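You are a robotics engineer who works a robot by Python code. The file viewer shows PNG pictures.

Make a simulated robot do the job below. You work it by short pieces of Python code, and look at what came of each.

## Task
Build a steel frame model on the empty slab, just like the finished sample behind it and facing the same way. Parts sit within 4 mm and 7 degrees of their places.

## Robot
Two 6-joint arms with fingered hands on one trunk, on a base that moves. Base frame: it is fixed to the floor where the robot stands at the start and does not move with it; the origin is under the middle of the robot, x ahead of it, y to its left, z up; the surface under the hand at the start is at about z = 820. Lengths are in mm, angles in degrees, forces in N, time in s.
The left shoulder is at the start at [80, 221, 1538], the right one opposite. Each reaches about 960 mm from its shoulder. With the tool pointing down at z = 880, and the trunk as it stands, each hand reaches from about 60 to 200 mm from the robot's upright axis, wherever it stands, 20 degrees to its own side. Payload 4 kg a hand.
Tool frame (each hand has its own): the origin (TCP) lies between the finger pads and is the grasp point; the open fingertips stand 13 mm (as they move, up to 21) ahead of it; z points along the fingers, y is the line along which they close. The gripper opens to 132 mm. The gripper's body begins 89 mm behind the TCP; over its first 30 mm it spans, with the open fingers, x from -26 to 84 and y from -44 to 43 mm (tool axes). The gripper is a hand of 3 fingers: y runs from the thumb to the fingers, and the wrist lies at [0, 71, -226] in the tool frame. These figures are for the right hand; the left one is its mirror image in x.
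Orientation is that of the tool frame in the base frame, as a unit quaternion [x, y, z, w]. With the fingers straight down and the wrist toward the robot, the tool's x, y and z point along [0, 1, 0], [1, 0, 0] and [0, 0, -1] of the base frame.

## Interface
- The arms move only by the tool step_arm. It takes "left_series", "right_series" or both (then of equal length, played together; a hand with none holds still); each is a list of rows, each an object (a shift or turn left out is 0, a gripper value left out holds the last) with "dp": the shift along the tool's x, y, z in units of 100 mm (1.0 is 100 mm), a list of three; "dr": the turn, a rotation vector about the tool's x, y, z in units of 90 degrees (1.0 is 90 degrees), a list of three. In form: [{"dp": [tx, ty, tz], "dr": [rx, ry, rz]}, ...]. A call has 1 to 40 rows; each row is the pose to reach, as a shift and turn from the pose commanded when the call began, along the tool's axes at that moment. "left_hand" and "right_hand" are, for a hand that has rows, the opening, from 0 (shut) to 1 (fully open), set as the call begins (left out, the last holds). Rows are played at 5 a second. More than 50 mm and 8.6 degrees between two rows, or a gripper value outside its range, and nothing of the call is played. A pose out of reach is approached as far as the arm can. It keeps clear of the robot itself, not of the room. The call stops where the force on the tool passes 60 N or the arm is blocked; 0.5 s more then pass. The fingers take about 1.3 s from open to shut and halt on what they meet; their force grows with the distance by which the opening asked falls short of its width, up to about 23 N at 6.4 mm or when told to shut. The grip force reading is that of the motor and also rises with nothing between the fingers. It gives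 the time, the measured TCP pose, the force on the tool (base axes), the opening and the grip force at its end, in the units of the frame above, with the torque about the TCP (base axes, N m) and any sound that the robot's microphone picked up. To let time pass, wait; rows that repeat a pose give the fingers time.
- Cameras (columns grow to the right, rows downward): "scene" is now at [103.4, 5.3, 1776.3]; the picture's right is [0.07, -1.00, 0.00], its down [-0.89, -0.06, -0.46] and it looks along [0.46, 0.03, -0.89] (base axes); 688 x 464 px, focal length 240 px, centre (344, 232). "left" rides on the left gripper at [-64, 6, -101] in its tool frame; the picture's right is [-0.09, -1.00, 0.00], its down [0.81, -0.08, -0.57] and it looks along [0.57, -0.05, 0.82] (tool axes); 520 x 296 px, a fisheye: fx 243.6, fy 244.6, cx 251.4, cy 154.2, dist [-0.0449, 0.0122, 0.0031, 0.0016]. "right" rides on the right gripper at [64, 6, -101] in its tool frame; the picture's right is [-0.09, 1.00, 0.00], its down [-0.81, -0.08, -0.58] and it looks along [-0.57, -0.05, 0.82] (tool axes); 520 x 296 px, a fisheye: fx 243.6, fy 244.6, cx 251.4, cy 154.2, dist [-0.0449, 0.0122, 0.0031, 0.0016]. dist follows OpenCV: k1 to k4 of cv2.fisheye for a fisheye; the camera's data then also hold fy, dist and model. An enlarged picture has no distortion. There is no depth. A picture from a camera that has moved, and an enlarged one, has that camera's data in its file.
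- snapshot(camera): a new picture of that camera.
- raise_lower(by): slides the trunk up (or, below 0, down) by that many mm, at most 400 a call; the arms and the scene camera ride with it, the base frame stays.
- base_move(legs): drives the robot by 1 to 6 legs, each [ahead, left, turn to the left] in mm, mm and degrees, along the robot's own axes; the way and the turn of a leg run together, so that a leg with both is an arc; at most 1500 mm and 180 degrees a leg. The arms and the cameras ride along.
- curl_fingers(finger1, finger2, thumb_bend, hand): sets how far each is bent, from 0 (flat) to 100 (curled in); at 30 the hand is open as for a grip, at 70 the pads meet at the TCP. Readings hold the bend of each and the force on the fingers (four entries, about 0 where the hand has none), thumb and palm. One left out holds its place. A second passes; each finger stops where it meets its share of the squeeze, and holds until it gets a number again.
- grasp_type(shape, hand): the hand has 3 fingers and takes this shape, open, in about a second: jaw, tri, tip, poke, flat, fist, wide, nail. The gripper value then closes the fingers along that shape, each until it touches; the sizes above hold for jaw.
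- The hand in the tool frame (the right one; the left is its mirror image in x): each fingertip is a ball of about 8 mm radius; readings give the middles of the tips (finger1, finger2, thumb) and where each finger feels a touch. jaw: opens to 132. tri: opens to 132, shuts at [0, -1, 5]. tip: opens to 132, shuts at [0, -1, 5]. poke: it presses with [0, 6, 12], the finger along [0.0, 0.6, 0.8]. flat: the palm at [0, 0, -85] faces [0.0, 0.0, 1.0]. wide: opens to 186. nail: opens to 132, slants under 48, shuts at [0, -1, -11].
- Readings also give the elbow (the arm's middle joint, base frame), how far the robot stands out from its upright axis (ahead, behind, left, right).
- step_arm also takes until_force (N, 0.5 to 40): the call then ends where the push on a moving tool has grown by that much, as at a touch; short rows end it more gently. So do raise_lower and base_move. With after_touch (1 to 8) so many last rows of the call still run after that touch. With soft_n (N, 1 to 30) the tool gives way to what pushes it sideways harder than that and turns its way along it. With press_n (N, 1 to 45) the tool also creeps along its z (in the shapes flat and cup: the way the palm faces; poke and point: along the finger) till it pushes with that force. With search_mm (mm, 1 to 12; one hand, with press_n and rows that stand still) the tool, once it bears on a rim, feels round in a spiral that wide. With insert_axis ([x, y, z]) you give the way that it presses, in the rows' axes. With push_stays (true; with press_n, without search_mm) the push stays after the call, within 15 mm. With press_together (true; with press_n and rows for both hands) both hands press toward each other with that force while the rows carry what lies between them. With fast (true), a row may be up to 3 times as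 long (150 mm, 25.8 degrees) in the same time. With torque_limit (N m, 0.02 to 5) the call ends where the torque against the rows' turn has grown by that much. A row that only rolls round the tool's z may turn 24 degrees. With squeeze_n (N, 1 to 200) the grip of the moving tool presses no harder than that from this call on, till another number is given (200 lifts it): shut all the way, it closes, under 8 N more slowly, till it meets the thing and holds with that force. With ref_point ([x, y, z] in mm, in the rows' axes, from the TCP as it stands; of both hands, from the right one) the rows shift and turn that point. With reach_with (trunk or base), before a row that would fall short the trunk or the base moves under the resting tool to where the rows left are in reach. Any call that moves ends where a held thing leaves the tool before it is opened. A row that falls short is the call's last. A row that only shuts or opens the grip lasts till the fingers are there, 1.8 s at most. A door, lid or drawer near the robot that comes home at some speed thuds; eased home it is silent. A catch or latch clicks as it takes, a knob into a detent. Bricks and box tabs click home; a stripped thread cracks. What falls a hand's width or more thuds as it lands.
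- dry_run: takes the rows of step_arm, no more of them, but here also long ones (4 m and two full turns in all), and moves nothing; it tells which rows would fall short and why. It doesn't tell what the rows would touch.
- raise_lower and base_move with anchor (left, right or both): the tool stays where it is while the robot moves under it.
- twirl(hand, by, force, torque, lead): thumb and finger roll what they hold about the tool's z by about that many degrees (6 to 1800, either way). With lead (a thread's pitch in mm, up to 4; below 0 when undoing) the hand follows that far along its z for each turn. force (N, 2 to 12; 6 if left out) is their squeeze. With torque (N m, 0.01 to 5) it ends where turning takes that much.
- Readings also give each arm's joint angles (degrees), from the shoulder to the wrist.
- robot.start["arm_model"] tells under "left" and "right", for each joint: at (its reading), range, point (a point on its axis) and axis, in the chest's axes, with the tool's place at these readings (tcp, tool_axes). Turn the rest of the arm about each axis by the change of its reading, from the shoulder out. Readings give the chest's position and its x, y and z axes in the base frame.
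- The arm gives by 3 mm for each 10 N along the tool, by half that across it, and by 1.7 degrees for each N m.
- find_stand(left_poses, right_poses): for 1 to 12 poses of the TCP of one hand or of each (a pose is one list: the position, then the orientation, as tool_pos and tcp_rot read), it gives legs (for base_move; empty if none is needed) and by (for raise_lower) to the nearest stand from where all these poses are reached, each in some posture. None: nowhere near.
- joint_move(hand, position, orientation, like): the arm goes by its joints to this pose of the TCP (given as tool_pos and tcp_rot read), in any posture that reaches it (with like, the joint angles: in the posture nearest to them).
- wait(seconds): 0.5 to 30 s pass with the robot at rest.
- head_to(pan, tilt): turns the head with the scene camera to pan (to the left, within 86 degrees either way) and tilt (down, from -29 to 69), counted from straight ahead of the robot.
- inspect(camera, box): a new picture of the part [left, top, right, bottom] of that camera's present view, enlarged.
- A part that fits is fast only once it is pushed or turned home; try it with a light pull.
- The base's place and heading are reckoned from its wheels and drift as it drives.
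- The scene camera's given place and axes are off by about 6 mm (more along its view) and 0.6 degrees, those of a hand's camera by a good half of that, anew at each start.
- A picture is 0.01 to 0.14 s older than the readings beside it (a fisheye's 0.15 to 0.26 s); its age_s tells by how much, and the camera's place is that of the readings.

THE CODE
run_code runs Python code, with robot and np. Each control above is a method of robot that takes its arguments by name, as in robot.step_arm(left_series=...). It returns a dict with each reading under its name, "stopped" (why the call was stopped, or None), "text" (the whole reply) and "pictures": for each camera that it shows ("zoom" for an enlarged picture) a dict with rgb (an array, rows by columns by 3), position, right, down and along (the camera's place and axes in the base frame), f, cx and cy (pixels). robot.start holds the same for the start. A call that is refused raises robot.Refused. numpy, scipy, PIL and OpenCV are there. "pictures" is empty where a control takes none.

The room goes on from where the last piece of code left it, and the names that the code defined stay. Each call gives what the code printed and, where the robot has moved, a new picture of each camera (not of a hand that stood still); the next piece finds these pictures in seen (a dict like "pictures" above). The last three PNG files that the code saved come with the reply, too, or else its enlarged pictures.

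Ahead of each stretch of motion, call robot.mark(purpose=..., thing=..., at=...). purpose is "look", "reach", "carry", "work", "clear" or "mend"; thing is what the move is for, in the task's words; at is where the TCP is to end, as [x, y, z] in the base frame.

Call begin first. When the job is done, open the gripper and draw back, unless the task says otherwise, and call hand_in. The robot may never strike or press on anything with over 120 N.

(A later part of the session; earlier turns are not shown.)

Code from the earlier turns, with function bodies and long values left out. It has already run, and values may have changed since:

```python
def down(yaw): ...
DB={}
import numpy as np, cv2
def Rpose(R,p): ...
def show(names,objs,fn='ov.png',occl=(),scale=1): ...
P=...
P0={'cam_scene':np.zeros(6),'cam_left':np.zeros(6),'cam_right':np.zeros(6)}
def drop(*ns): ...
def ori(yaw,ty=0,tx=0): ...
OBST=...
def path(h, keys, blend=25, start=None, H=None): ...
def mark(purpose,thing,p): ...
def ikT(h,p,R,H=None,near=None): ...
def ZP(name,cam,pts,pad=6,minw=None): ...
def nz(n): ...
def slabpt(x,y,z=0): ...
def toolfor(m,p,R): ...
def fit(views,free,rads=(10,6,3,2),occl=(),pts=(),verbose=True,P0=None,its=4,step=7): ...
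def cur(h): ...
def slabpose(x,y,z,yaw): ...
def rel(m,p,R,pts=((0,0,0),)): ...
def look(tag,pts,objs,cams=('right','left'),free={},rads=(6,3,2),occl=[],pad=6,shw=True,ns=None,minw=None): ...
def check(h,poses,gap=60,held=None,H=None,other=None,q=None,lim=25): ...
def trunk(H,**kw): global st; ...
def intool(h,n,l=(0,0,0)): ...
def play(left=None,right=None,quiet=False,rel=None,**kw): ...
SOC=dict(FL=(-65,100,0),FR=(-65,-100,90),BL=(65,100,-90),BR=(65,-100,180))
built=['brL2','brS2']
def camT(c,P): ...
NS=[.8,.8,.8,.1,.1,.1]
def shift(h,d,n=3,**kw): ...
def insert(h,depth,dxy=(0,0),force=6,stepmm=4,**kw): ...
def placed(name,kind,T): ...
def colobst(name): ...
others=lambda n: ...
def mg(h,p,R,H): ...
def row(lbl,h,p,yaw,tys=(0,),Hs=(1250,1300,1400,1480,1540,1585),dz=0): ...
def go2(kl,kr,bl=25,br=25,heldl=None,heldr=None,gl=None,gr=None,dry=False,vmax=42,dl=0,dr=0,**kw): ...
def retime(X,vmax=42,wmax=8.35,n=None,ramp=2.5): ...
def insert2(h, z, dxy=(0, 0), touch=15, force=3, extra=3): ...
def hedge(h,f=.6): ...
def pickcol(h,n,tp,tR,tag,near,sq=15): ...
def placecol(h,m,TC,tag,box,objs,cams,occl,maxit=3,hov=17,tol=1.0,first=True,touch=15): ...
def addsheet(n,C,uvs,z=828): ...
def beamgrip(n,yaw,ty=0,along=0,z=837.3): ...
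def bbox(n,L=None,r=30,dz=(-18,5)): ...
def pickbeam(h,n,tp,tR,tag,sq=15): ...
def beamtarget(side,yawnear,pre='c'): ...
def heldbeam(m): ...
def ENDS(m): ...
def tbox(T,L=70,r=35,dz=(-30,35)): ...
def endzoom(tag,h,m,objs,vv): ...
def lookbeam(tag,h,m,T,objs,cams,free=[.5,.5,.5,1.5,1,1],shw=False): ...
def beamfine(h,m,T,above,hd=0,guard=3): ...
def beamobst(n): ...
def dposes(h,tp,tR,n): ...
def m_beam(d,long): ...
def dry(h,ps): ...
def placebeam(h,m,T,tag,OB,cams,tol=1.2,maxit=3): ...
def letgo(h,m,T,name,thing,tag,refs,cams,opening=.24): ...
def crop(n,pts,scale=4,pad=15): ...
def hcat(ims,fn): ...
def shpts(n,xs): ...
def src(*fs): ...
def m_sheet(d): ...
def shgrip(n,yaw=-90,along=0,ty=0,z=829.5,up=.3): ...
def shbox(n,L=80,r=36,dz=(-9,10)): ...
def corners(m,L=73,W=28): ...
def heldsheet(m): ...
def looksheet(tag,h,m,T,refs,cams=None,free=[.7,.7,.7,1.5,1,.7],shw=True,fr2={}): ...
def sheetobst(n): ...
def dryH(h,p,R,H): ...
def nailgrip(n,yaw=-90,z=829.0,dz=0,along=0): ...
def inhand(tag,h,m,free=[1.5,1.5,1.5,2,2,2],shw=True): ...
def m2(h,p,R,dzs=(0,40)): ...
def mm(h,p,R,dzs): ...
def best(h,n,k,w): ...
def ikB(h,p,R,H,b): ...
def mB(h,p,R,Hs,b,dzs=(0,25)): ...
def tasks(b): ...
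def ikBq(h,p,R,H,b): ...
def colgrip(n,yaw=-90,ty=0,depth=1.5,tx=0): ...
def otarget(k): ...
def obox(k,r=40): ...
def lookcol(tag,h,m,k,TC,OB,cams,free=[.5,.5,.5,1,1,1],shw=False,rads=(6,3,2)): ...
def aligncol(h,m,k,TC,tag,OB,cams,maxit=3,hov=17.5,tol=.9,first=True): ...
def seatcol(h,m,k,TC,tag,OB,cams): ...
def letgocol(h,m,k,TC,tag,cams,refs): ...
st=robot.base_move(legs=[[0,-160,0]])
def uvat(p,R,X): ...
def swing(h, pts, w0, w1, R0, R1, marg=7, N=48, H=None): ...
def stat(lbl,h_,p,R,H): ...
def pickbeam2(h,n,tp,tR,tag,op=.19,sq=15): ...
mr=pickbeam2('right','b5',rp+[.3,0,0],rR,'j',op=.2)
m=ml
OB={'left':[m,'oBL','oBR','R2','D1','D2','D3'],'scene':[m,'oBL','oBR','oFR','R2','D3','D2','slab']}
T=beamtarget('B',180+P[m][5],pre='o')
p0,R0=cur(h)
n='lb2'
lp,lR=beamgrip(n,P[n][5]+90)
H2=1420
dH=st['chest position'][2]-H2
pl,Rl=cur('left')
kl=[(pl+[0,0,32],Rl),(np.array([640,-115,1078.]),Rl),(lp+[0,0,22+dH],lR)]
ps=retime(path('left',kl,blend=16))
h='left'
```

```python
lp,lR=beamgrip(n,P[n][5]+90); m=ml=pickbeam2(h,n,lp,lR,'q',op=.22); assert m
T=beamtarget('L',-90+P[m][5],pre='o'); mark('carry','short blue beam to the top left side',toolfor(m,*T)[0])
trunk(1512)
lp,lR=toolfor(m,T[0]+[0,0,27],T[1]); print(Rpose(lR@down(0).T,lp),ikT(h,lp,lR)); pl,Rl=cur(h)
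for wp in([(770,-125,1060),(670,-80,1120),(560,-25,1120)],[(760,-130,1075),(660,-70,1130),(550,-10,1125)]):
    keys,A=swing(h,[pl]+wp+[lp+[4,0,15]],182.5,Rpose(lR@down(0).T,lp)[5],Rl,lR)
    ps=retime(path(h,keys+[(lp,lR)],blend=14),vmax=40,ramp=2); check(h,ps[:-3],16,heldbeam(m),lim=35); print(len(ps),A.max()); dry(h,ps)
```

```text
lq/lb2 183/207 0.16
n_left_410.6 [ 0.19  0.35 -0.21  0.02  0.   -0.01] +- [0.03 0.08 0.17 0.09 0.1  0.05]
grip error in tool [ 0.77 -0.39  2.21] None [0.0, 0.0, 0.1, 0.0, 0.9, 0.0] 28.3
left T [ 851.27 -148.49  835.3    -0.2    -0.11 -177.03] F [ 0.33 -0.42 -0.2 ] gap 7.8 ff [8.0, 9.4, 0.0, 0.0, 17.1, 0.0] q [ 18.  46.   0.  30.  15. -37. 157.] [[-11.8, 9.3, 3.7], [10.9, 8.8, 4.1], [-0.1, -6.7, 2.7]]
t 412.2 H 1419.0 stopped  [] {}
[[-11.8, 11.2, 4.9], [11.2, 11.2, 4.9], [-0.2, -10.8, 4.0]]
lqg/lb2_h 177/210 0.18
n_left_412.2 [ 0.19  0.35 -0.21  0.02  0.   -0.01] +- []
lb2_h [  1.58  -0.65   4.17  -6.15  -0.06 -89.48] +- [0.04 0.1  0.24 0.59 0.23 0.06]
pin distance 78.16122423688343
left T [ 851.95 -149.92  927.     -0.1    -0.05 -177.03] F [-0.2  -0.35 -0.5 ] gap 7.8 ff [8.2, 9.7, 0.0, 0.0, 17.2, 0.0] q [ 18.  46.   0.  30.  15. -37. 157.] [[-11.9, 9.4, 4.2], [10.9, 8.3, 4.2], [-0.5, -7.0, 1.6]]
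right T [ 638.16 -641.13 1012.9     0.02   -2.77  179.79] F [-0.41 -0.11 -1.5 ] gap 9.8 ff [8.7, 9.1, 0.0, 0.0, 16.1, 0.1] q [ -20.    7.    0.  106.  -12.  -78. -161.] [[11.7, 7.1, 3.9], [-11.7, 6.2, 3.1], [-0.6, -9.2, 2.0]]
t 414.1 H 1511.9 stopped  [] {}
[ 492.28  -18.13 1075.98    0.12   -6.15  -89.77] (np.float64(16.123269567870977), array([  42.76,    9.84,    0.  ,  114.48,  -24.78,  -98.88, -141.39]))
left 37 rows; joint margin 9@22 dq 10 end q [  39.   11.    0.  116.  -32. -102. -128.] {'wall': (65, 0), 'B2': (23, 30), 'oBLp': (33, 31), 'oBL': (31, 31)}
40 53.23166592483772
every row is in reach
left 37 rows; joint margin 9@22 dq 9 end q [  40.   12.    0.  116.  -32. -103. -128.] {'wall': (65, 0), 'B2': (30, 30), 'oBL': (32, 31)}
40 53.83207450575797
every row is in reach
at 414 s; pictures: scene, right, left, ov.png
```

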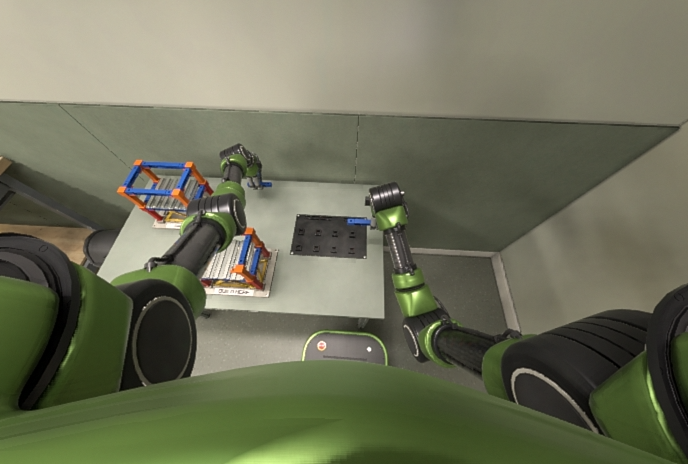

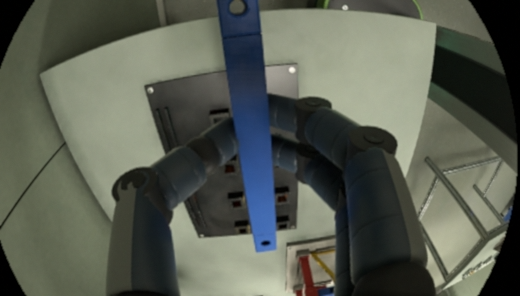

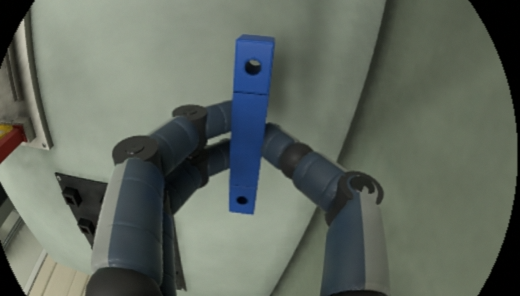

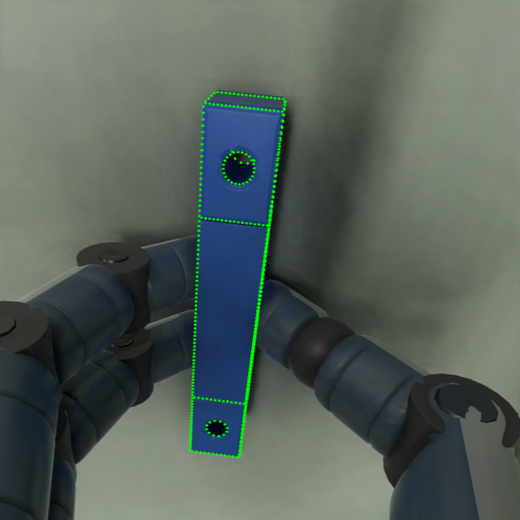

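```python
play(left=ps)
OB={'left':[m,'oFL','oBL','B2','L1','D1']}
vv=lookbeam('r',h,m,T,OB,('left',),free=[1,1,1,2,1.5,1.5],shw=False)
fit(vv,{m:[.5,.5,.5,1,1,.5],'oFL':[.7,.7,.2,.3,.3,.7],'oBL':[.5,.5,.2,.2,.2,.5],nz('lr'):NS},rads=(3,2),P0=P0)
T=beamtarget('L',-90+P[m][5],pre='o'); rel(m,*T,ENDS(m)); show(list(vv),vv,'ov.png',occl=built)
```

```text
left T [ 490.69  -19.31 1077.7     0.26   -6.12  -89.74] F [ 0.37  0.25 -0.4 ] gap 8.0 ff [11.0, 11.7, 0.0, 0.0, 18.2, 0.0] q [  43.   10.    0.  115.  -25.  -99. -141.] [[-12.1, 8.7, 3.7], [11.4, 7.9, 3.9], [0.1, -7.0, 1.6]]
t 422.6 H 1512.3 stopped  [] {}
lb2_h [  1.12  -0.89   4.51  -6.78  -0.26 -89.32]
rel rot [0.41 0.12 0.07] [-2.57  0.97 28.92] [-2.57  1.07 28.77]
lr 0.33; lre0 0.34; lre1 0.30
lb2_h [  1.13  -0.95   4.56  -6.76  -0.24 -89.32] +- [0.01 0.03 0.07 0.04 0.07 0.01]
oFL [ 425.85  -20.43 1056.39   -0.26   -0.25    1.21] +- [0.22 0.1  0.17 0.18 0.15 0.11]
oBL [ 556.53  -18.38 1055.47    0.07   -0.65  -89.72] +- [0.18 0.12 0.18 0.17 0.19 0.27]
n_left_422.6 [-1.42  1.51  0.49 -0.13  0.05 -0.01] +- [0.24 0.07 0.17 0.04 0.08 0.04]
pin distance 78.6424316202151
rel rot [0.5  0.12 0.03] [-2.98  1.06 29.66] [-2.98  1.1  29.51]
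at 423 s; pictures: scene, left, ov.png
```

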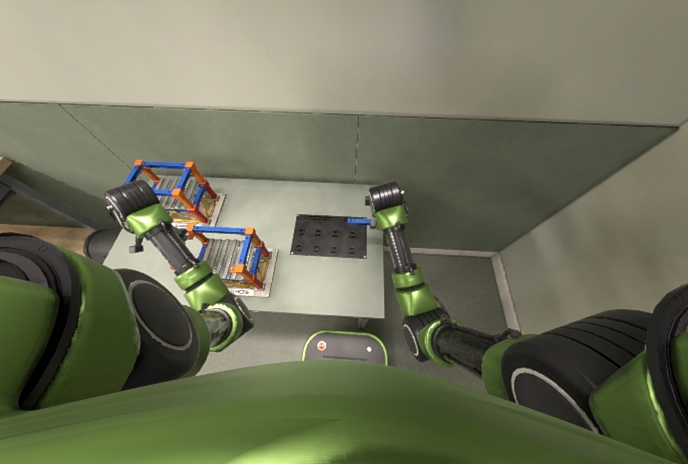

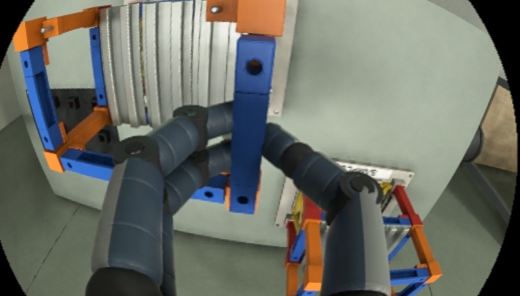

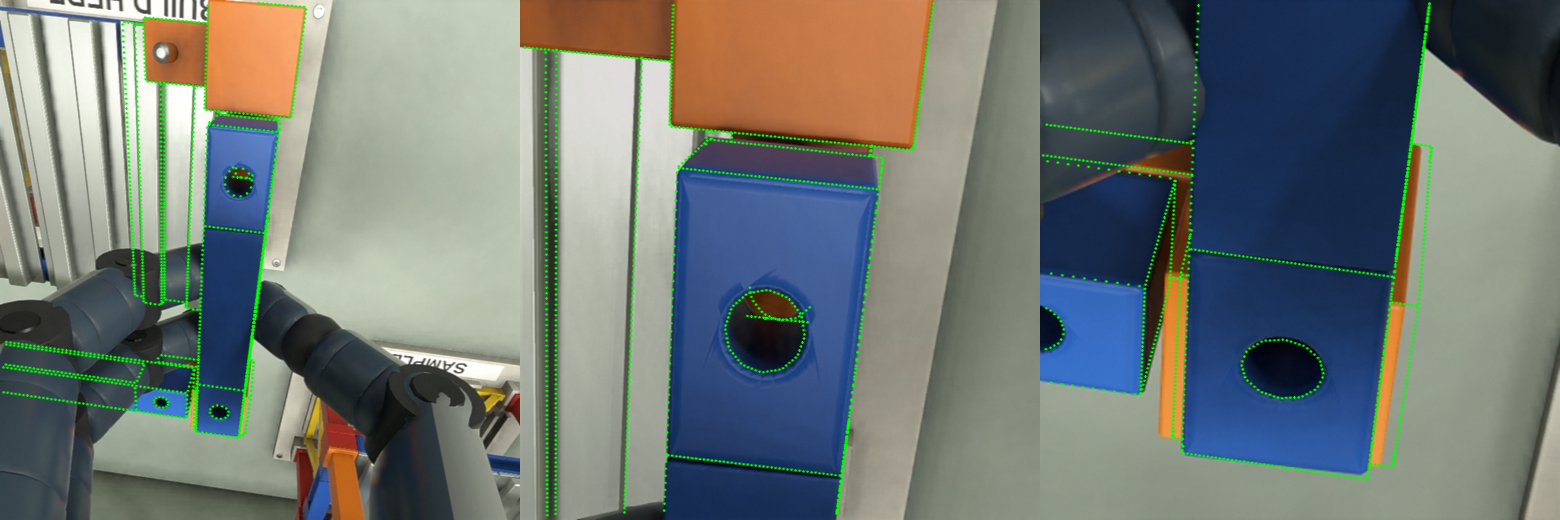

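```python
P['oBL'][:]=[556.5,-19.7,1056,0,0,-89.7]
fit(vv,{m:[.5,.5,.5,1,1,.5],'oFL':[.7,.7,.2,.3,.3,.7],'oBL':[.5,.7,.2,.2,.2,.5],nz('lr'):NS},rads=(5,3,2),P0=P0)
T=beamtarget('L',-90+P[m][5],pre='o'); rel(m,*T,ENDS(m))
ok=placebeam(h,m,T,'s',OB,('left',)); print(ok)
ks=[k_ for k_ in DB if k_.startswith('ls')][-3:]; show(ks,{n_:[m,'oBL','oFL'] for n_ in ks},'ov.png',occl=built)
```

```text
lr 0.33; lre0 0.34; lre1 0.29
lb2_h [  1.13  -0.95   4.57  -6.76  -0.25 -89.32] +- [0.01 0.03 0.07 0.04 0.07 0.01]
oFL [ 426.21  -20.49 1056.3    -0.1    -0.24    1.21] +- [0.18 0.1  0.17 0.17 0.14 0.11]
oBL [ 556.07  -19.82 1056.17   -0.     -0.1   -89.57] +- [0.17 0.04 0.15 0.18 0.11 0.12]
n_left_422.6 [-1.03  1.45  0.19 -0.14  0.09 -0.02] +- [0.2  0.07 0.15 0.04 0.07 0.04]
pin distance 77.78747201646404
rel rot [0.49 0.16 0.98] [-2.53  1.01 29.07] [-2.54  2.34 28.86]
lb2_h [  1.12  -0.96   4.6   -6.78  -0.25 -89.32]
rel rot [ 0.47 -0.07  0.01] [-0.46 -0.67 13.58] [-0.46 -0.66 13.68]
left T [ 494.51  -19.89 1050.4     0.33   -6.48  -90.69] F [-0.25 -0.43  1.1 ] gap 8.1 ff [11.1, 12.5, 0.1, 0.0, 19.8, 0.0] q [  43.    8.    0.  112.  -24.  -95. -140.] [[-11.7, 9.2, 3.5], [11.2, 8.1, 4.5], [0.0, -8.9, 2.0]]
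t 426.9 H 1512.3 stopped stopped in row 7 (left hand): the force on the tool changed by as much as was asked; the commanded pose now li [] {}
lb2_h [  1.12  -0.93   4.57  -6.67   0.   -89.21]
rel rot [-0.01 -0.32  0.16] [ 0.55 -0.35  0.33] [ 0.55 -0.14  0.77]
True
at 427 s; pictures: scene, left, ov.png
```

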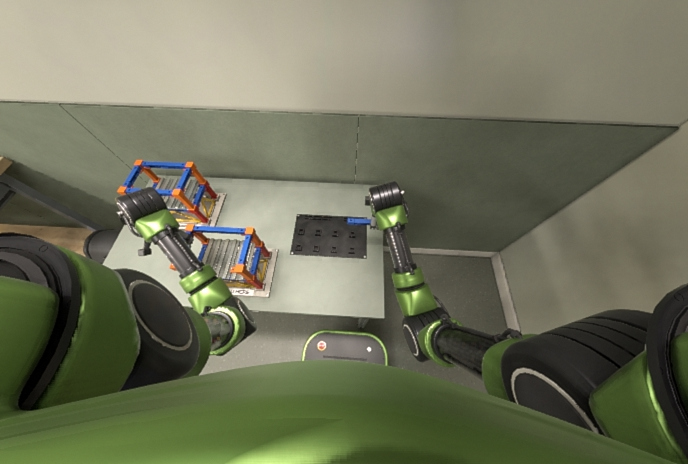

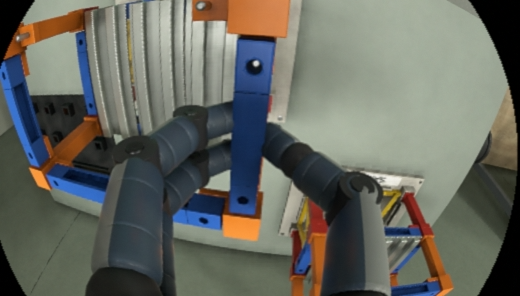

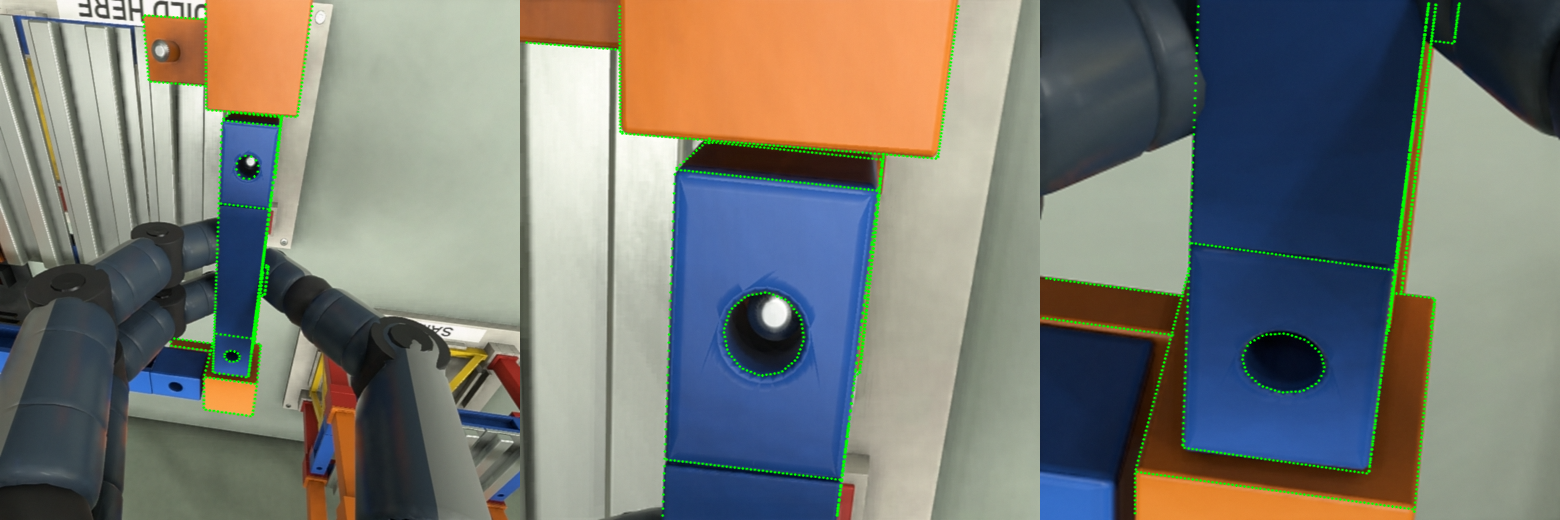

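```python
letgo(h,m,T,'L2','short blue beam','t',['oFL','oBL','B2'],('left',),opening=.25); drop(m)
T=beamtarget('F',180+P[mr][5],pre='o'); rp,rR=toolfor(mr,T[0]+[0,0,27],T[1]); print(Rpose(rR@down(0).T,rp),ikT('right',rp,rR),ikT('right',rp-[0,0,30],rR))
pl,Rl=cur('left'); pr,Rr=cur('right')
kr=[(np.array([470,-420,1095.]),rR),(rp+[-4,-40,22],rR),(rp+[0,-6,14],rR),(rp,rR)]
for fin,w in(((470,120,1085),-100),((440,170,1080),-100),((400,190,1080),-90)):
    kl=[(pl+[0,0,34],Rl),(np.array(fin,float),ori(w))]
    a,b=go2(kl,kr,heldr=heldbeam(mr),dry=True,bl=16,br=18,vmax=38)
```

```text
left T [ 494.37  -19.92 1050.1     0.33   -6.48  -90.69] F [-0.04  0.14  0.1 ] gap 34.9 ff [0.1, 0.0, 0.0, 0.0, 0.0, 0.0] q [  43.    8.    0.  112.  -24.  -95. -140.] 
t 428.1 H 1512.3 stopped  [] {}
[[-11.8, 23.3, 5.4], [12.3, 23.1, 5.3], [0.2, -26.0, 3.8]]
lt/L2 189/205 0.26; lt/oFL 85/88 0.25; lt/oBL 70/87 0.19; lt/B2 66/156 0.23; lt/slab 61/65 0.13
n_left_428.1 [-1.43 -0.06 -0.86 -0.12  0.04 -0.02] +- [0.28 0.22 0.25 0.06 0.07 0.07]
L2 [ 491.95  -21.05 1054.09    0.18    0.09  180.05] +- [0.31 0.23 0.42 0.35 0.36 0.11]
oFL [ 426.24  -20.73 1056.29   -0.03   -0.06    1.42] +- [0.29 0.25 0.18 0.24 0.35 0.22]
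oBL [ 556.14  -19.92 1056.19    0.04    0.1   -89.67] +- [0.34 0.26 0.19 0.32 0.16 0.44]
B2 [ 557.43 -120.2  1053.62   -0.27    0.13   89.82] +- [0.42 0.28 0.19 0.44 0.38 0.53]
rel rot [-0.18 -0.09  0.1 ] [ 0.8  -1.17  0.45] [ 0.8  -1.02  0.57]
pin distance 148.51359624682064
[ 426.82 -133.97 1074.79   -0.88   -5.57  179.73] (np.float64(31.76019689656313), array([ -73.88,   53.92,    0.  ,   39.92,  -33.2 ,  -83.24, -105.12])) (np.float64(30.87494789231163), array([ -73.88,   54.95,    0.  ,   32.87,  -33.74,  -78.22, -101.77]))
left 18 rows; joint margin 13@6 dq 4 end q [  56.   19.    0.  102.  -16.  -83. -159.] {'oFLb': (24, 0), 'oBLc': (24, 0), 'L2': (9, 0), 'arm': (-27, 17)}
right 18 rows; joint margin 11@0 dq 13 end q [ -74.   54.    0.   40.  -33.  -83. -105.] {'arm': (-27, 17), 'oFR': (8, 17), 'oFL': (8, 17), 'oFLq': (14, 17), 'oFRp': (15, 17), 'R2': (16, 17), 'L2': (16, 17), 'oFLc': (25, 17)}
every row is in reach
left 18 rows; joint margin 9@8 dq 4 end q [  62.   22.    0.   96.  -12.  -79. -163.] {'oFLb': (24, 0), 'oBLc': (24, 0), 'L2': (9, 0), 'arm': (-6, 17)}
right 18 rows; joint margin 11@0 dq 13 end q [ -74.   54.    0.   40.  -33.  -83. -105.] {'arm': (-6, 17), 'oFR': (8, 17), 'oFL': (8, 17), 'oFLq': (14, 17), 'oFRp': (15, 17), 'R2': (16, 17), 'L2': (16, 17), 'oFLc': (25, 17)}
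every row is in reach
left 18 rows; joint margin 14@9 dq 4 end q [  66.   23.    0.   95.  -16.  -80. -158.] {'oFLb': (24, 0), 'oBLc': (24, 0), 'L2': (9, 0), 'arm': (1, 17)}
right 18 rows; joint margin 11@0 dq 13 end q [ -74.   54.    0.   40.  -33.  -83. -105.] {'arm': (1, 17), 'oFR': (8, 17), 'oFL': (8, 17), 'oFLq': (14, 17), 'oFRp': (15, 17), 'R2': (16, 17), 'L2': (16, 17), 'oFLc': (25, 17)}
every row is in reach
at 428 s; pictures: scene, left, ov.png
```

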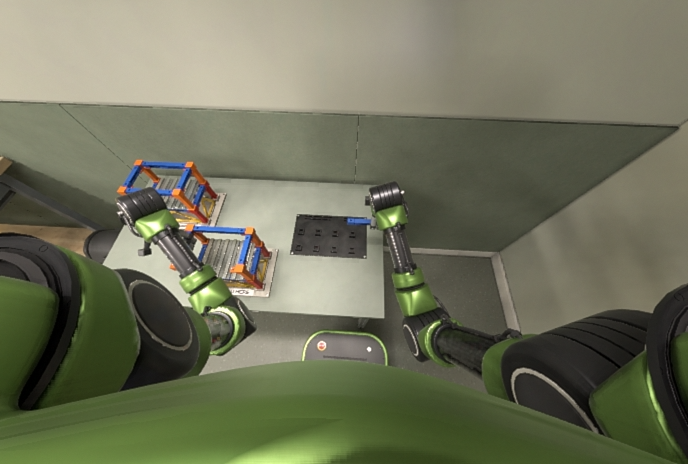

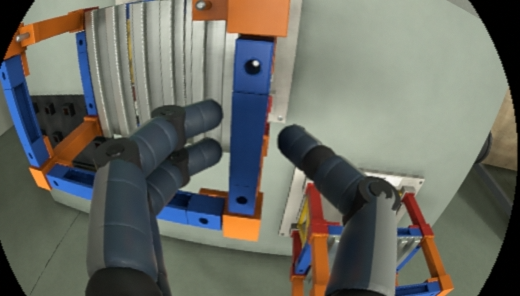

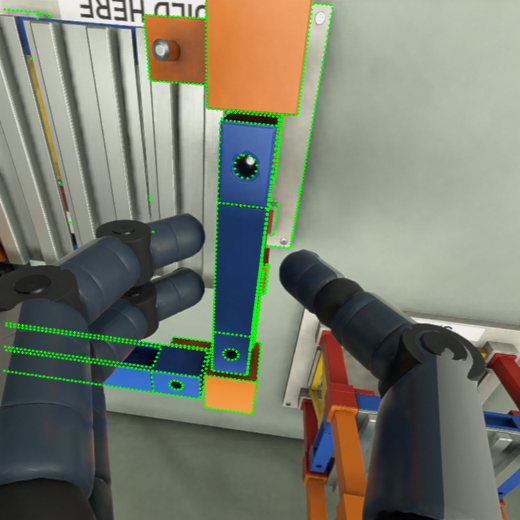

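```python
for fin,w in(((300,170,1050),-75),((240,170,1040),-65),((180,150,1030),-55)):
    kl=[(pl+[0,0,34],Rl),(np.array([455,70,1080.]),ori(-88)),(np.array(fin,float),ori(w))]
    a,b=go2(kl,kr,heldr=heldbeam(mr),dry=True,bl=16,br=18,vmax=38,dr=2)
```

```text
left 20 rows; joint margin 16@1 dq 5 end q [  74.   15.    0.  101.  -20.  -81. -152.] {'oFLb': (24, 0), 'oBLc': (24, 0), 'L2': (9, 0), 'arm': (12, 19)}
right 20 rows; joint margin 11@0 dq 13 end q [ -74.   54.    0.   40.  -33.  -83. -105.] {'arm': (12, 19), 'oFR': (8, 19), 'oFL': (8, 19), 'oFLq': (14, 19), 'oFRp': (15, 19), 'R2': (16, 19), 'L2': (16, 19), 'oFLc': (25, 19)}
every row is in reach
left 20 rows; joint margin 16@1 dq 4 end q [  80.   13.    0.  102.  -22.  -81. -148.] {'oFLb': (24, 0), 'oBLc': (24, 0), 'L2': (9, 0), 'arm': (20, 19)}
right 20 rows; joint margin 11@0 dq 13 end q [ -74.   54.    0.   40.  -33.  -83. -105.] {'arm': (20, 19), 'oFR': (8, 19), 'oFL': (8, 19), 'oFLq': (14, 19), 'oFRp': (15, 19), 'R2': (16, 19), 'L2': (16, 19), 'oFLc': (25, 19)}
every row is in reach
left 20 rows; joint margin 16@1 dq 4 end q [  87.   10.    0.  105.  -24.  -82. -145.] {'oFLb': (24, 0), 'oBLc': (24, 0), 'L2': (9, 0), 'arm': (26, 19)}
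right 20 rows; joint margin 11@0 dq 13 end q [ -74.   54.    0.   40.  -33.  -83. -105.] {'arm': (26, 19), 'oFR': (8, 19), 'oFL': (8, 19), 'oFLq': (14, 19), 'oFRp': (15, 19), 'R2': (16, 19), 'L2': (16, 19), 'oFLc': (25, 19)}
every row is in reach
at 428 s; pictures: scene
```

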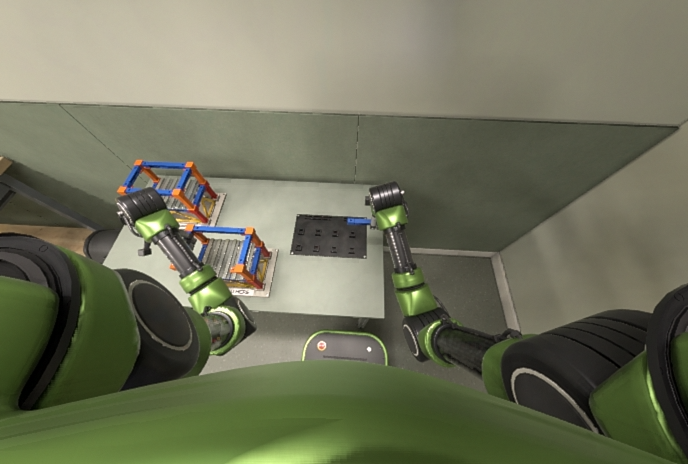

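```python
kl=[(pl+[0,0,34],Rl),(np.array([450,65,1080.]),ori(-88)),(np.array([185,115,1015.]),ori(-55))]
a,b=go2(kl,kr,heldr=heldbeam(mr),dry=True,bl=16,br=18,vmax=38,dr=2)
mark('carry','long blue beam to the top front side',toolfor(mr,*T)[0])
go2(kl,kr,heldr=heldbeam(mr),bl=16,br=18,vmax=38,dr=2)
h='right'; m=mr; OB={'right':[m,'oFL','oFR','L2','R2','D1','D2','D3'],'scene':[m,'oFL','oFR','oBL','oBR','R2','B2','L2','D3','slab']}
vv=lookbeam('u',h,m,T,OB,('right','scene'),free=[1,1,1,2,1.5,1.5],shw=False)
fit(vv,{m:[.5,.5,.5,1,1,.5],'oFL':[.6,.6,.2,.3,.3,.7],'oFR':[.6,.6,.2,.2,.2,.5],nz('ru'):NS,nz('su'):NS},rads=(8,5,3,2),P0=P0)
T=beamtarget('F',180+P[m][5],pre='o'); rel(m,*T,ENDS(m)); show(['ru','rue0','rue1'],vv,'ov.png',occl=built)
```

```text
left 20 rows; joint margin 16@1 dq 4 end q [  85.    4.    0.  109.  -25.  -81. -143.] {'oFLb': (24, 0), 'oBLc': (24, 0), 'L2': (9, 0), 'oFL': (24, 3), 'arm': (24, 17)}
right 20 rows; joint margin 11@0 dq 13 end q [ -74.   54.    0.   40.  -33.  -83. -105.] {'arm': (24, 17), 'oFR': (8, 19), 'oFL': (8, 19), 'oFLq': (14, 19), 'oFRp': (15, 19), 'R2': (16, 19), 'L2': (16, 19), 'oFLc': (25, 19)}
every row is in reach
left 20 rows; joint margin 16@1 dq 4 end q [  85.    4.    0.  109.  -25.  -81. -143.] {'oFLb': (24, 0), 'oBLc': (24, 0), 'L2': (9, 0), 'oFL': (24, 3), 'arm': (24, 17)}
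right 20 rows; joint margin 11@0 dq 13 end q [ -74.   54.    0.   40.  -33.  -83. -105.] {'arm': (24, 17), 'oFR': (8, 19), 'oFL': (8, 19), 'oFLq': (14, 19), 'oFRp': (15, 19), 'R2': (16, 19), 'L2': (16, 19), 'oFLc': (25, 19)}
left T [ 184.91  114.21 1011.9     0.13   -0.22  -55.28] F [1.22 0.11 0.1 ] gap 34.1 ff [0.0, 0.0, 0.0, 0.0, 0.1, 0.1] q [  86.    4.    0.  109.  -24.  -81. -143.] 
right T [ 428.32 -133.64 1073.2    -0.71   -5.59  179.51] F [ 0.06  0.31 -1.1 ] gap 9.9 ff [9.1, 8.6, 0.1, 0.2, 17.1, 0.0] q [ -74.   53.    0.   41.  -33.  -84. -105.] [[12.0, 6.6, 4.4], [-12.5, 6.2, 2.8], [-0.8, -9.7, 1.9]]
t 433.5 H 1511.8 stopped  [] {}
err left [-0.09 -0.79 -3.1 ] [-0.1  -0.23 -0.28]
err right [ 1.5   0.33 -1.59] [-0.17  0.03 -0.21]
b5_h [ -0.75 -13.21   5.29  -5.6    0.67 -89.9 ]
rel rot [ 0.09  0.1  -0.41] [ 1.39  0.24 24.71] [ 0.34  0.24 24.47]
ru 0.36; su 0.41; rue0 0.34; rue1 0.41
b5_h [ -0.75 -13.22   5.29  -5.45   0.66 -89.9 ] +- [0.01 0.02 0.06 0.14 0.04 0.01]
oFL [ 426.48  -21.05 1056.34    0.05   -0.      1.34] +- [0.04 0.15 0.11 0.15 0.12 0.13]
oFR [ 427.1  -220.96 1056.19    0.04   -0.04   89.94] +- [0.33 0.31 0.2  0.2  0.2  0.46]
n_right_433.5 [-1.53 -0.29 -0.49  0.05  0.09  0.11] +- [0.07 0.08 0.05 0.04 0.05 0.03]
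n_scene_433.5 [ 0.04  0.    0.77 -0.01  0.08 -0.  ] +- [0.55 0.44 0.44 0.03 0.04 0.04]
pin distance 147.91143281920944
rel rot [ 0.11  0.24 -0.3 ] [ 1.38  0.23 24.67] [ 0.6   0.23 24.38]
at 433 s; pictures: scene, right, left, ov.png
```

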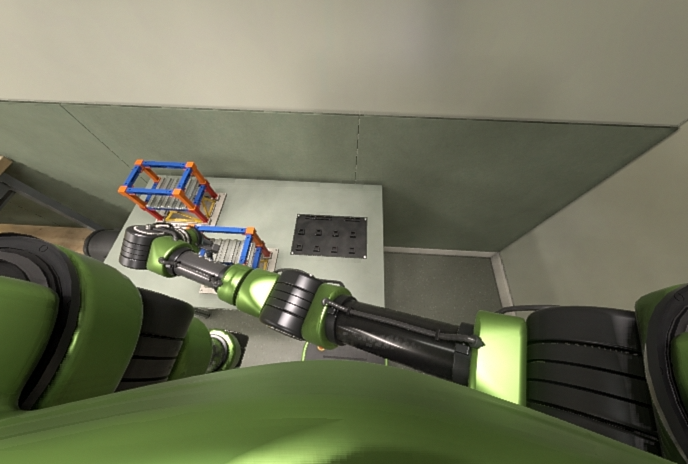

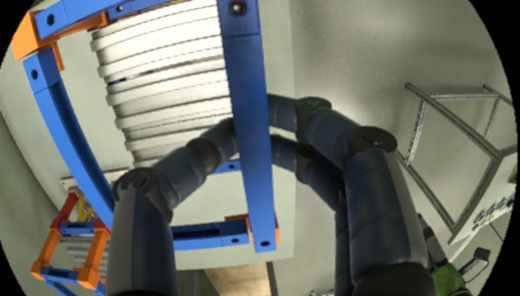

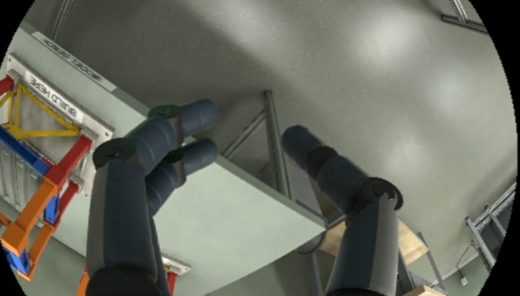

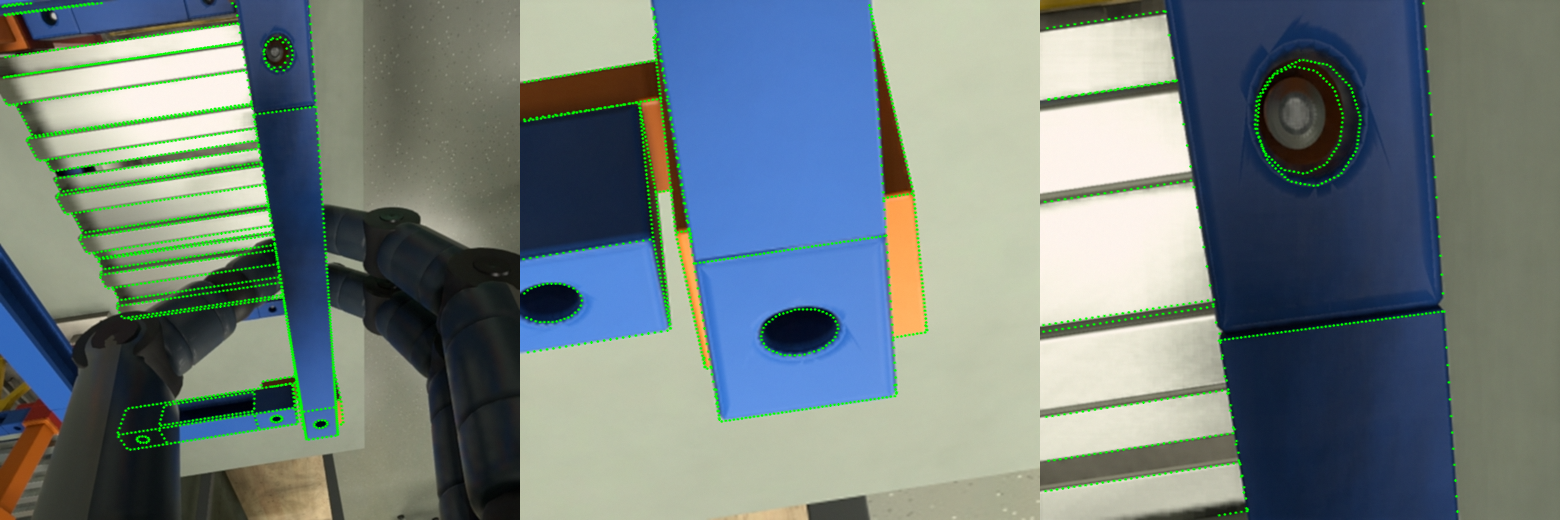

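```python
OB={'right':[m,'oFL','oFR','L2','R2','D1','D2','D3']}
ok=placebeam(h,m,T,'v',OB,('right',)); print(ok)
ks=[k_ for k_ in DB if k_.startswith('rv')][-3:]; show(ks,{n_:[m,'oFR','oFL'] for n_ in ks},'ov.png',occl=built)
```

```text
b5_h [ -0.75 -13.21   5.36  -5.35   0.71 -89.9 ]
rel rot [ 0.04 -0.14  0.23] [ 0.23  0.65 16.02] [ 0.83  0.66 15.92]
right T [ 425.65 -134.29 1048.5    -0.66   -5.02  179.91] F [-0.06 -0.31  0.4 ] gap 10.0 ff [10.3, 9.1, 0.0, 0.0, 19.9, 0.0] q [ -74.   54.    0.   36.  -34.  -80. -103.] [[11.9, 6.9, 4.3], [-12.2, 6.5, 3.0], [-0.4, -9.3, 2.7]]
t 437.2 H 1511.8 stopped stopped in row 9 (right hand): the force on the tool changed by as much as was asked; the commanded pose now l [] {}
b5_h [ -0.79 -12.71   5.55  -6.26   0.62 -90.05]
rel rot [ 0.3  -1.19 -0.04] [-0.68 -0.03  0.92] [-0.77 -0.03  0.15]
True
at 437 s; pictures: scene, right, ov.png
```

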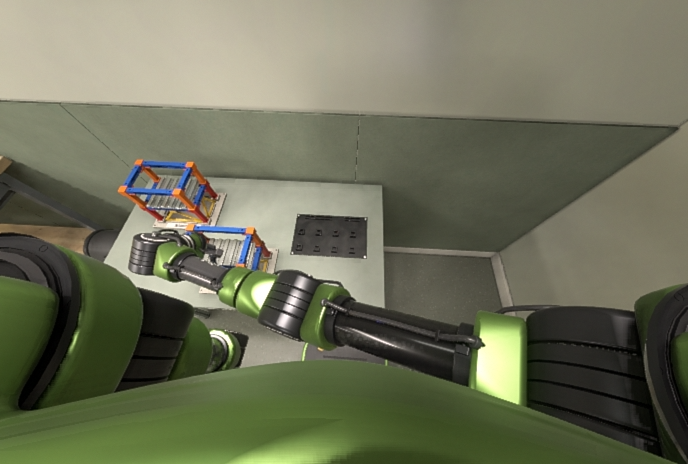

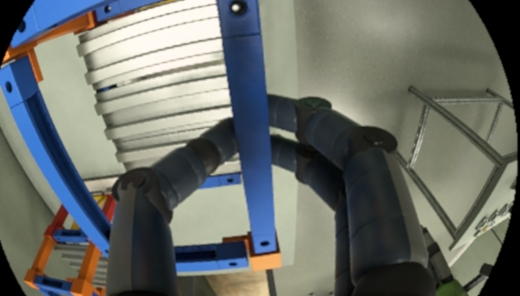

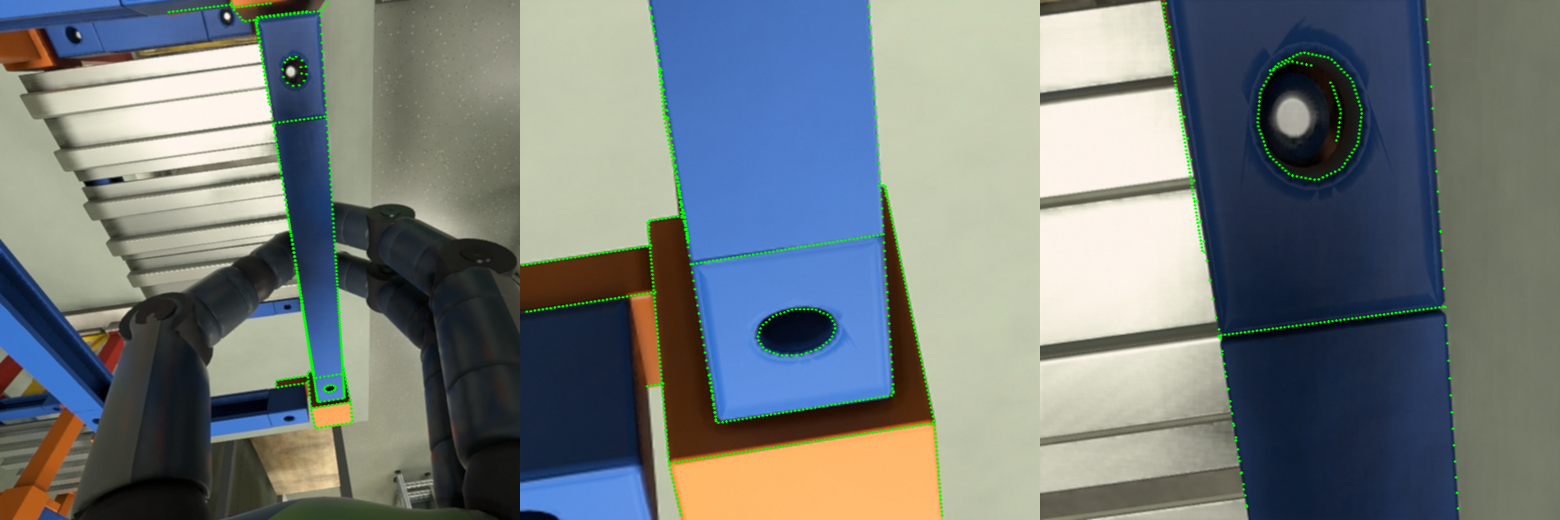

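```python
letgo(h,m,T,'F2','long blue beam','w',['oFL','oFR','L2','R2'],('right',),opening=.3); drop(m)
pr,Rr=cur('right'); fin=np.array([470,-520,1075.])
kr=[(pr+[0,0,40],Rr),(np.array([435,-260,1095.]),ori(180,0,-3)),(fin,ori(180))]
ps=retime(path('right',kr,blend=16),vmax=38); mm_,b_=check('right',ps,40); print([(x[0]-pr).round() for x in ps[:4]])
if dry('right',ps) and min([v[0] for v in b_.values() if v[1]>0]+[99])>10:
    mark('clear','finished frame',fin); play(right=ps)
```

```text
right T [ 424.22 -133.36 1048.     -0.7    -5.18  179.92] F [-0.05  0.72  1.  ] gap 40.5 ff [0.0, 0.0, 0.0, 0.0, 0.1, 0.1] q [ -74.   54.    0.   35.  -34.  -80. -103.] 
t 438.5 H 1511.8 stopped  [] {}
[[11.9, 27.2, 5.1], [-12.1, 27.9, 6.1], [0.2, -29.9, 4.2]]
rw/F2 186/196 0.17; rw/oFL 32/38 0.24; rw/oFR 18/40 0.58; rw/L2 78/135 0.22; rw/R2 69/107 0.34; rw/slab 41/56 0.62
n_right_438.5 [-1.22 -0.03  0.94 -0.12  0.2  -0.01] +- [0.23 0.26 0.26 0.07 0.07 0.08]
F2 [ 425.42 -121.23 1054.21    0.22   -0.31   89.87] +- [0.23 0.27 0.35 0.78 0.22 0.09]
oFL [ 426.26  -21.01 1056.35    0.16    0.09    1.05] +- [0.31 0.41 0.18 0.45 0.44 0.8 ]
oFR [ 426.74 -221.24 1056.19    0.13   -0.28   90.43] +- [0.29 0.26 0.2  0.48 0.34 0.65]
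L2 [ 491.87  -21.28 1054.02    0.04    0.11  179.85] +- [0.32 0.39 0.18 0.44 0.38 0.66]
R2 [ 491.58 -220.6  1053.77   -0.32    0.11 -180.56] +- [0.32 0.25 0.2  0.2  0.49 0.15]
rel rot [ 0.31  0.22 -0.14] [-1.56 -0.15  1.06] [-1.92 -0.15  0.26]
right 14 rows; joint margin 14@7 dq 15 end q [ -51.   -1.    0.  126.  -30.  -96. -141.] {'F2': (9, 0), 'arm': (23, 0)}
[array([ 0., -0.,  7.]), array([ 0., -0., 30.]), array([  3., -29.,  41.]), array([  6., -66.,  43.])]
every row is in reach
right T [ 467.38 -522.81 1078.7     0.      0.   -179.96] F [-0.73 -0.27 -0.2 ] gap 39.7 ff [0.0, 0.0, 0.0, 0.0, 0.0, 0.0] q [ -51.   -1.    0.  126.  -30.  -96. -141.] 
t 441.9 H 1513.2 stopped  [] {}
at 442 s; pictures: scene, right, ov.png
```

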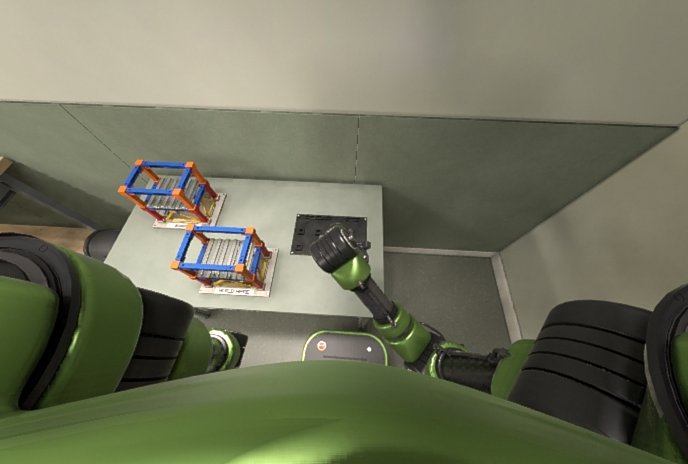

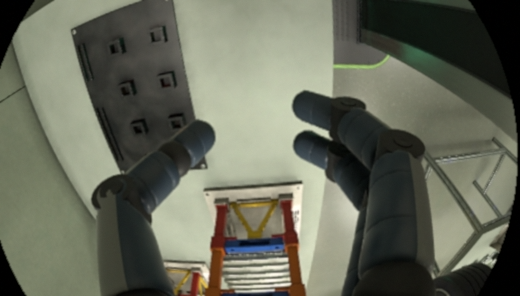

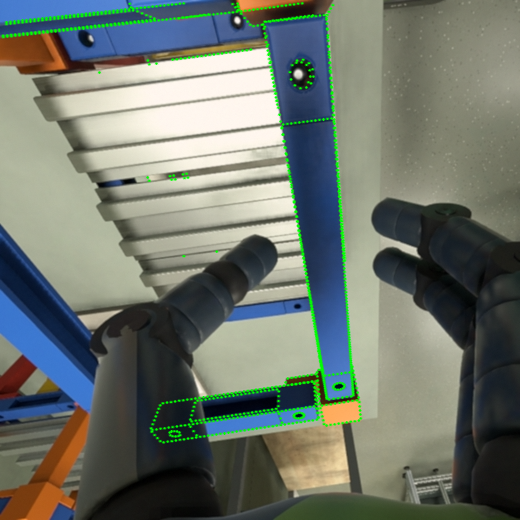

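```python
box=[slabpt(x,y,z) for x in(-100,100) for y in(-135,135) for z in(-20,)]+[slabpt(x,y,210) for x in(-80,80) for y in(-115,115)]
ZP('sZ','scene',box,pad=3); ZP('rZ','right',box,pad=3); ZP('lZ','left',box,pad=3)
ZP('sZs','scene',[np.array([762.8+x,179+y,z]) for x in(-100,100) for y in(-135,135) for z in(828,)]+[np.array([762.8+x,179+y,1058]) for x in(-80,80) for y in(-115,115)],pad=3)
allp=list(built)+['slab']; vv={k_:allp for k_ in('sZ','rZ','lZ')}
for k_ in vv: DB[k_]['occl']=list(built)
fit(vv,{nz(k_):[1.5,1.5,1.5,.2,.2,.2] for k_ in vv},rads=(8,4,2),P0=P0,verbose=False)
fr={n_:[1.5,1.5,1.5,1,1,1.5] for n_ in built}; fr.update({nz(k_):NS for k_ in vv})
fit(vv,fr,rads=(5,3,2),verbose=3)
nom={'brL2':(-65,0,81.5,90),'brS2':(0,-100,81.5,0),'D1':(0,58,104.7,0),'D2':(0,0,104.7,0),'D3':(0,-58,104.7,0)}
for k_,(x,y,w) in SOC.items(): nom['c'+k_]=(x,y,104,w); nom['o'+k_]=(x,y,208,w)
for l,z in(('1',101.7),('2',205.7)): nom.update({'F'+l:(-65,0,z,90),'B'+l:(65,0,z,90),'L'+l:(0,100,z,0),'R'+l:(0,-100,z,0)})
for n_ in built:
    x,y,z,w=nom[n_]; p,R=slabpose(x,y,z,w); per=360 if n_[0] in 'co' else 180
    print('%-5s'%n_,np.round(P[n_][:3]-p,1),'tilt',np.round(P[n_][3:5],1),'yaw',round((P[n_][5]-P['slab'][5]-w+per/2)%per-per/2,1))
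print(len(built))
hcat([cv2.resize(DB[k_]['rgb'],None,fx=1.4,fy=1.4,interpolation=cv2.INTER_CUBIC) for k_ in('sZs','sZ')],'a.png')
hcat([cv2.resize(DB[k_]['rgb'],None,fx=1.6,fy=1.6,interpolation=cv2.INTER_CUBIC) for k_ in('lZ','rZ')],'b.png')
show(list(vv),vv,'ov.png',occl=built)
```

```text
brL2  [-0.3  0.9  0.6] tilt [0.2 0. ] yaw -0.1
brS2  [-0.9  0.1 -0. ] tilt [-0.   0.2] yaw -0.1
cFR   [ 0.4 -0.2 -0.2] tilt [0. 0.] yaw -0.2
cFL   [-0.1 -0.3  0.8] tilt [0.2 0.1] yaw 0.5
cBR   [-0.5 -0.5  0.1] tilt [-0.1  0.1] yaw -0.9
cBL   [-0.2 -0.8 -0.4] tilt [ 0.2 -0. ] yaw 0.2
R1    [-0.3 -0.   0.5] tilt [-0.2 -0.1] yaw 0.0
B1    [0.4 0.1 0.1] tilt [0.1 0.2] yaw -0.3
F1    [ 0.3 -0.1  0.7] tilt [-0.3 -0.5] yaw 0.2
L1    [-0.  -0.4 -0.3] tilt [0.1 0.1] yaw -0.7
D1    [0.1 0.7 0.5] tilt [ 0.3 -0.2] yaw -0.4
D2    [0.9 1.2 0.4] tilt [-0.  -0.1] yaw 0.2
D3    [-0.6 -1.1  0.4] tilt [ 0.2 -0. ] yaw 0.5
oBR   [-0.8 -1.3  0.1] tilt [-0.4  0.1] yaw -0.5
oFL   [-0.5 -1.   0.4] tilt [ 0.3 -0. ] yaw 0.4
oBL   [-0.3 -0.5  0.4] tilt [-0.1  0.2] yaw -0.1
oFR   [ 0.  -1.1  0.1] tilt [-0.  -0.3] yaw 1.9
R2    [-0.7 -0.1  0.4] tilt [-0.2 -0. ] yaw -0.7
B2    [ 0.4 -0.3 -0.1] tilt [-0.4 -0.3] yaw 0.0
L2    [ 0.3 -1.5  0.6] tilt [-0.4  0. ] yaw 0.2
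F2    [-1.5 -0.7  0.3] tilt [-0.5 -0.4] yaw -0.1
21
at 442 s; pictures: a.png, b.png, ov.png
```

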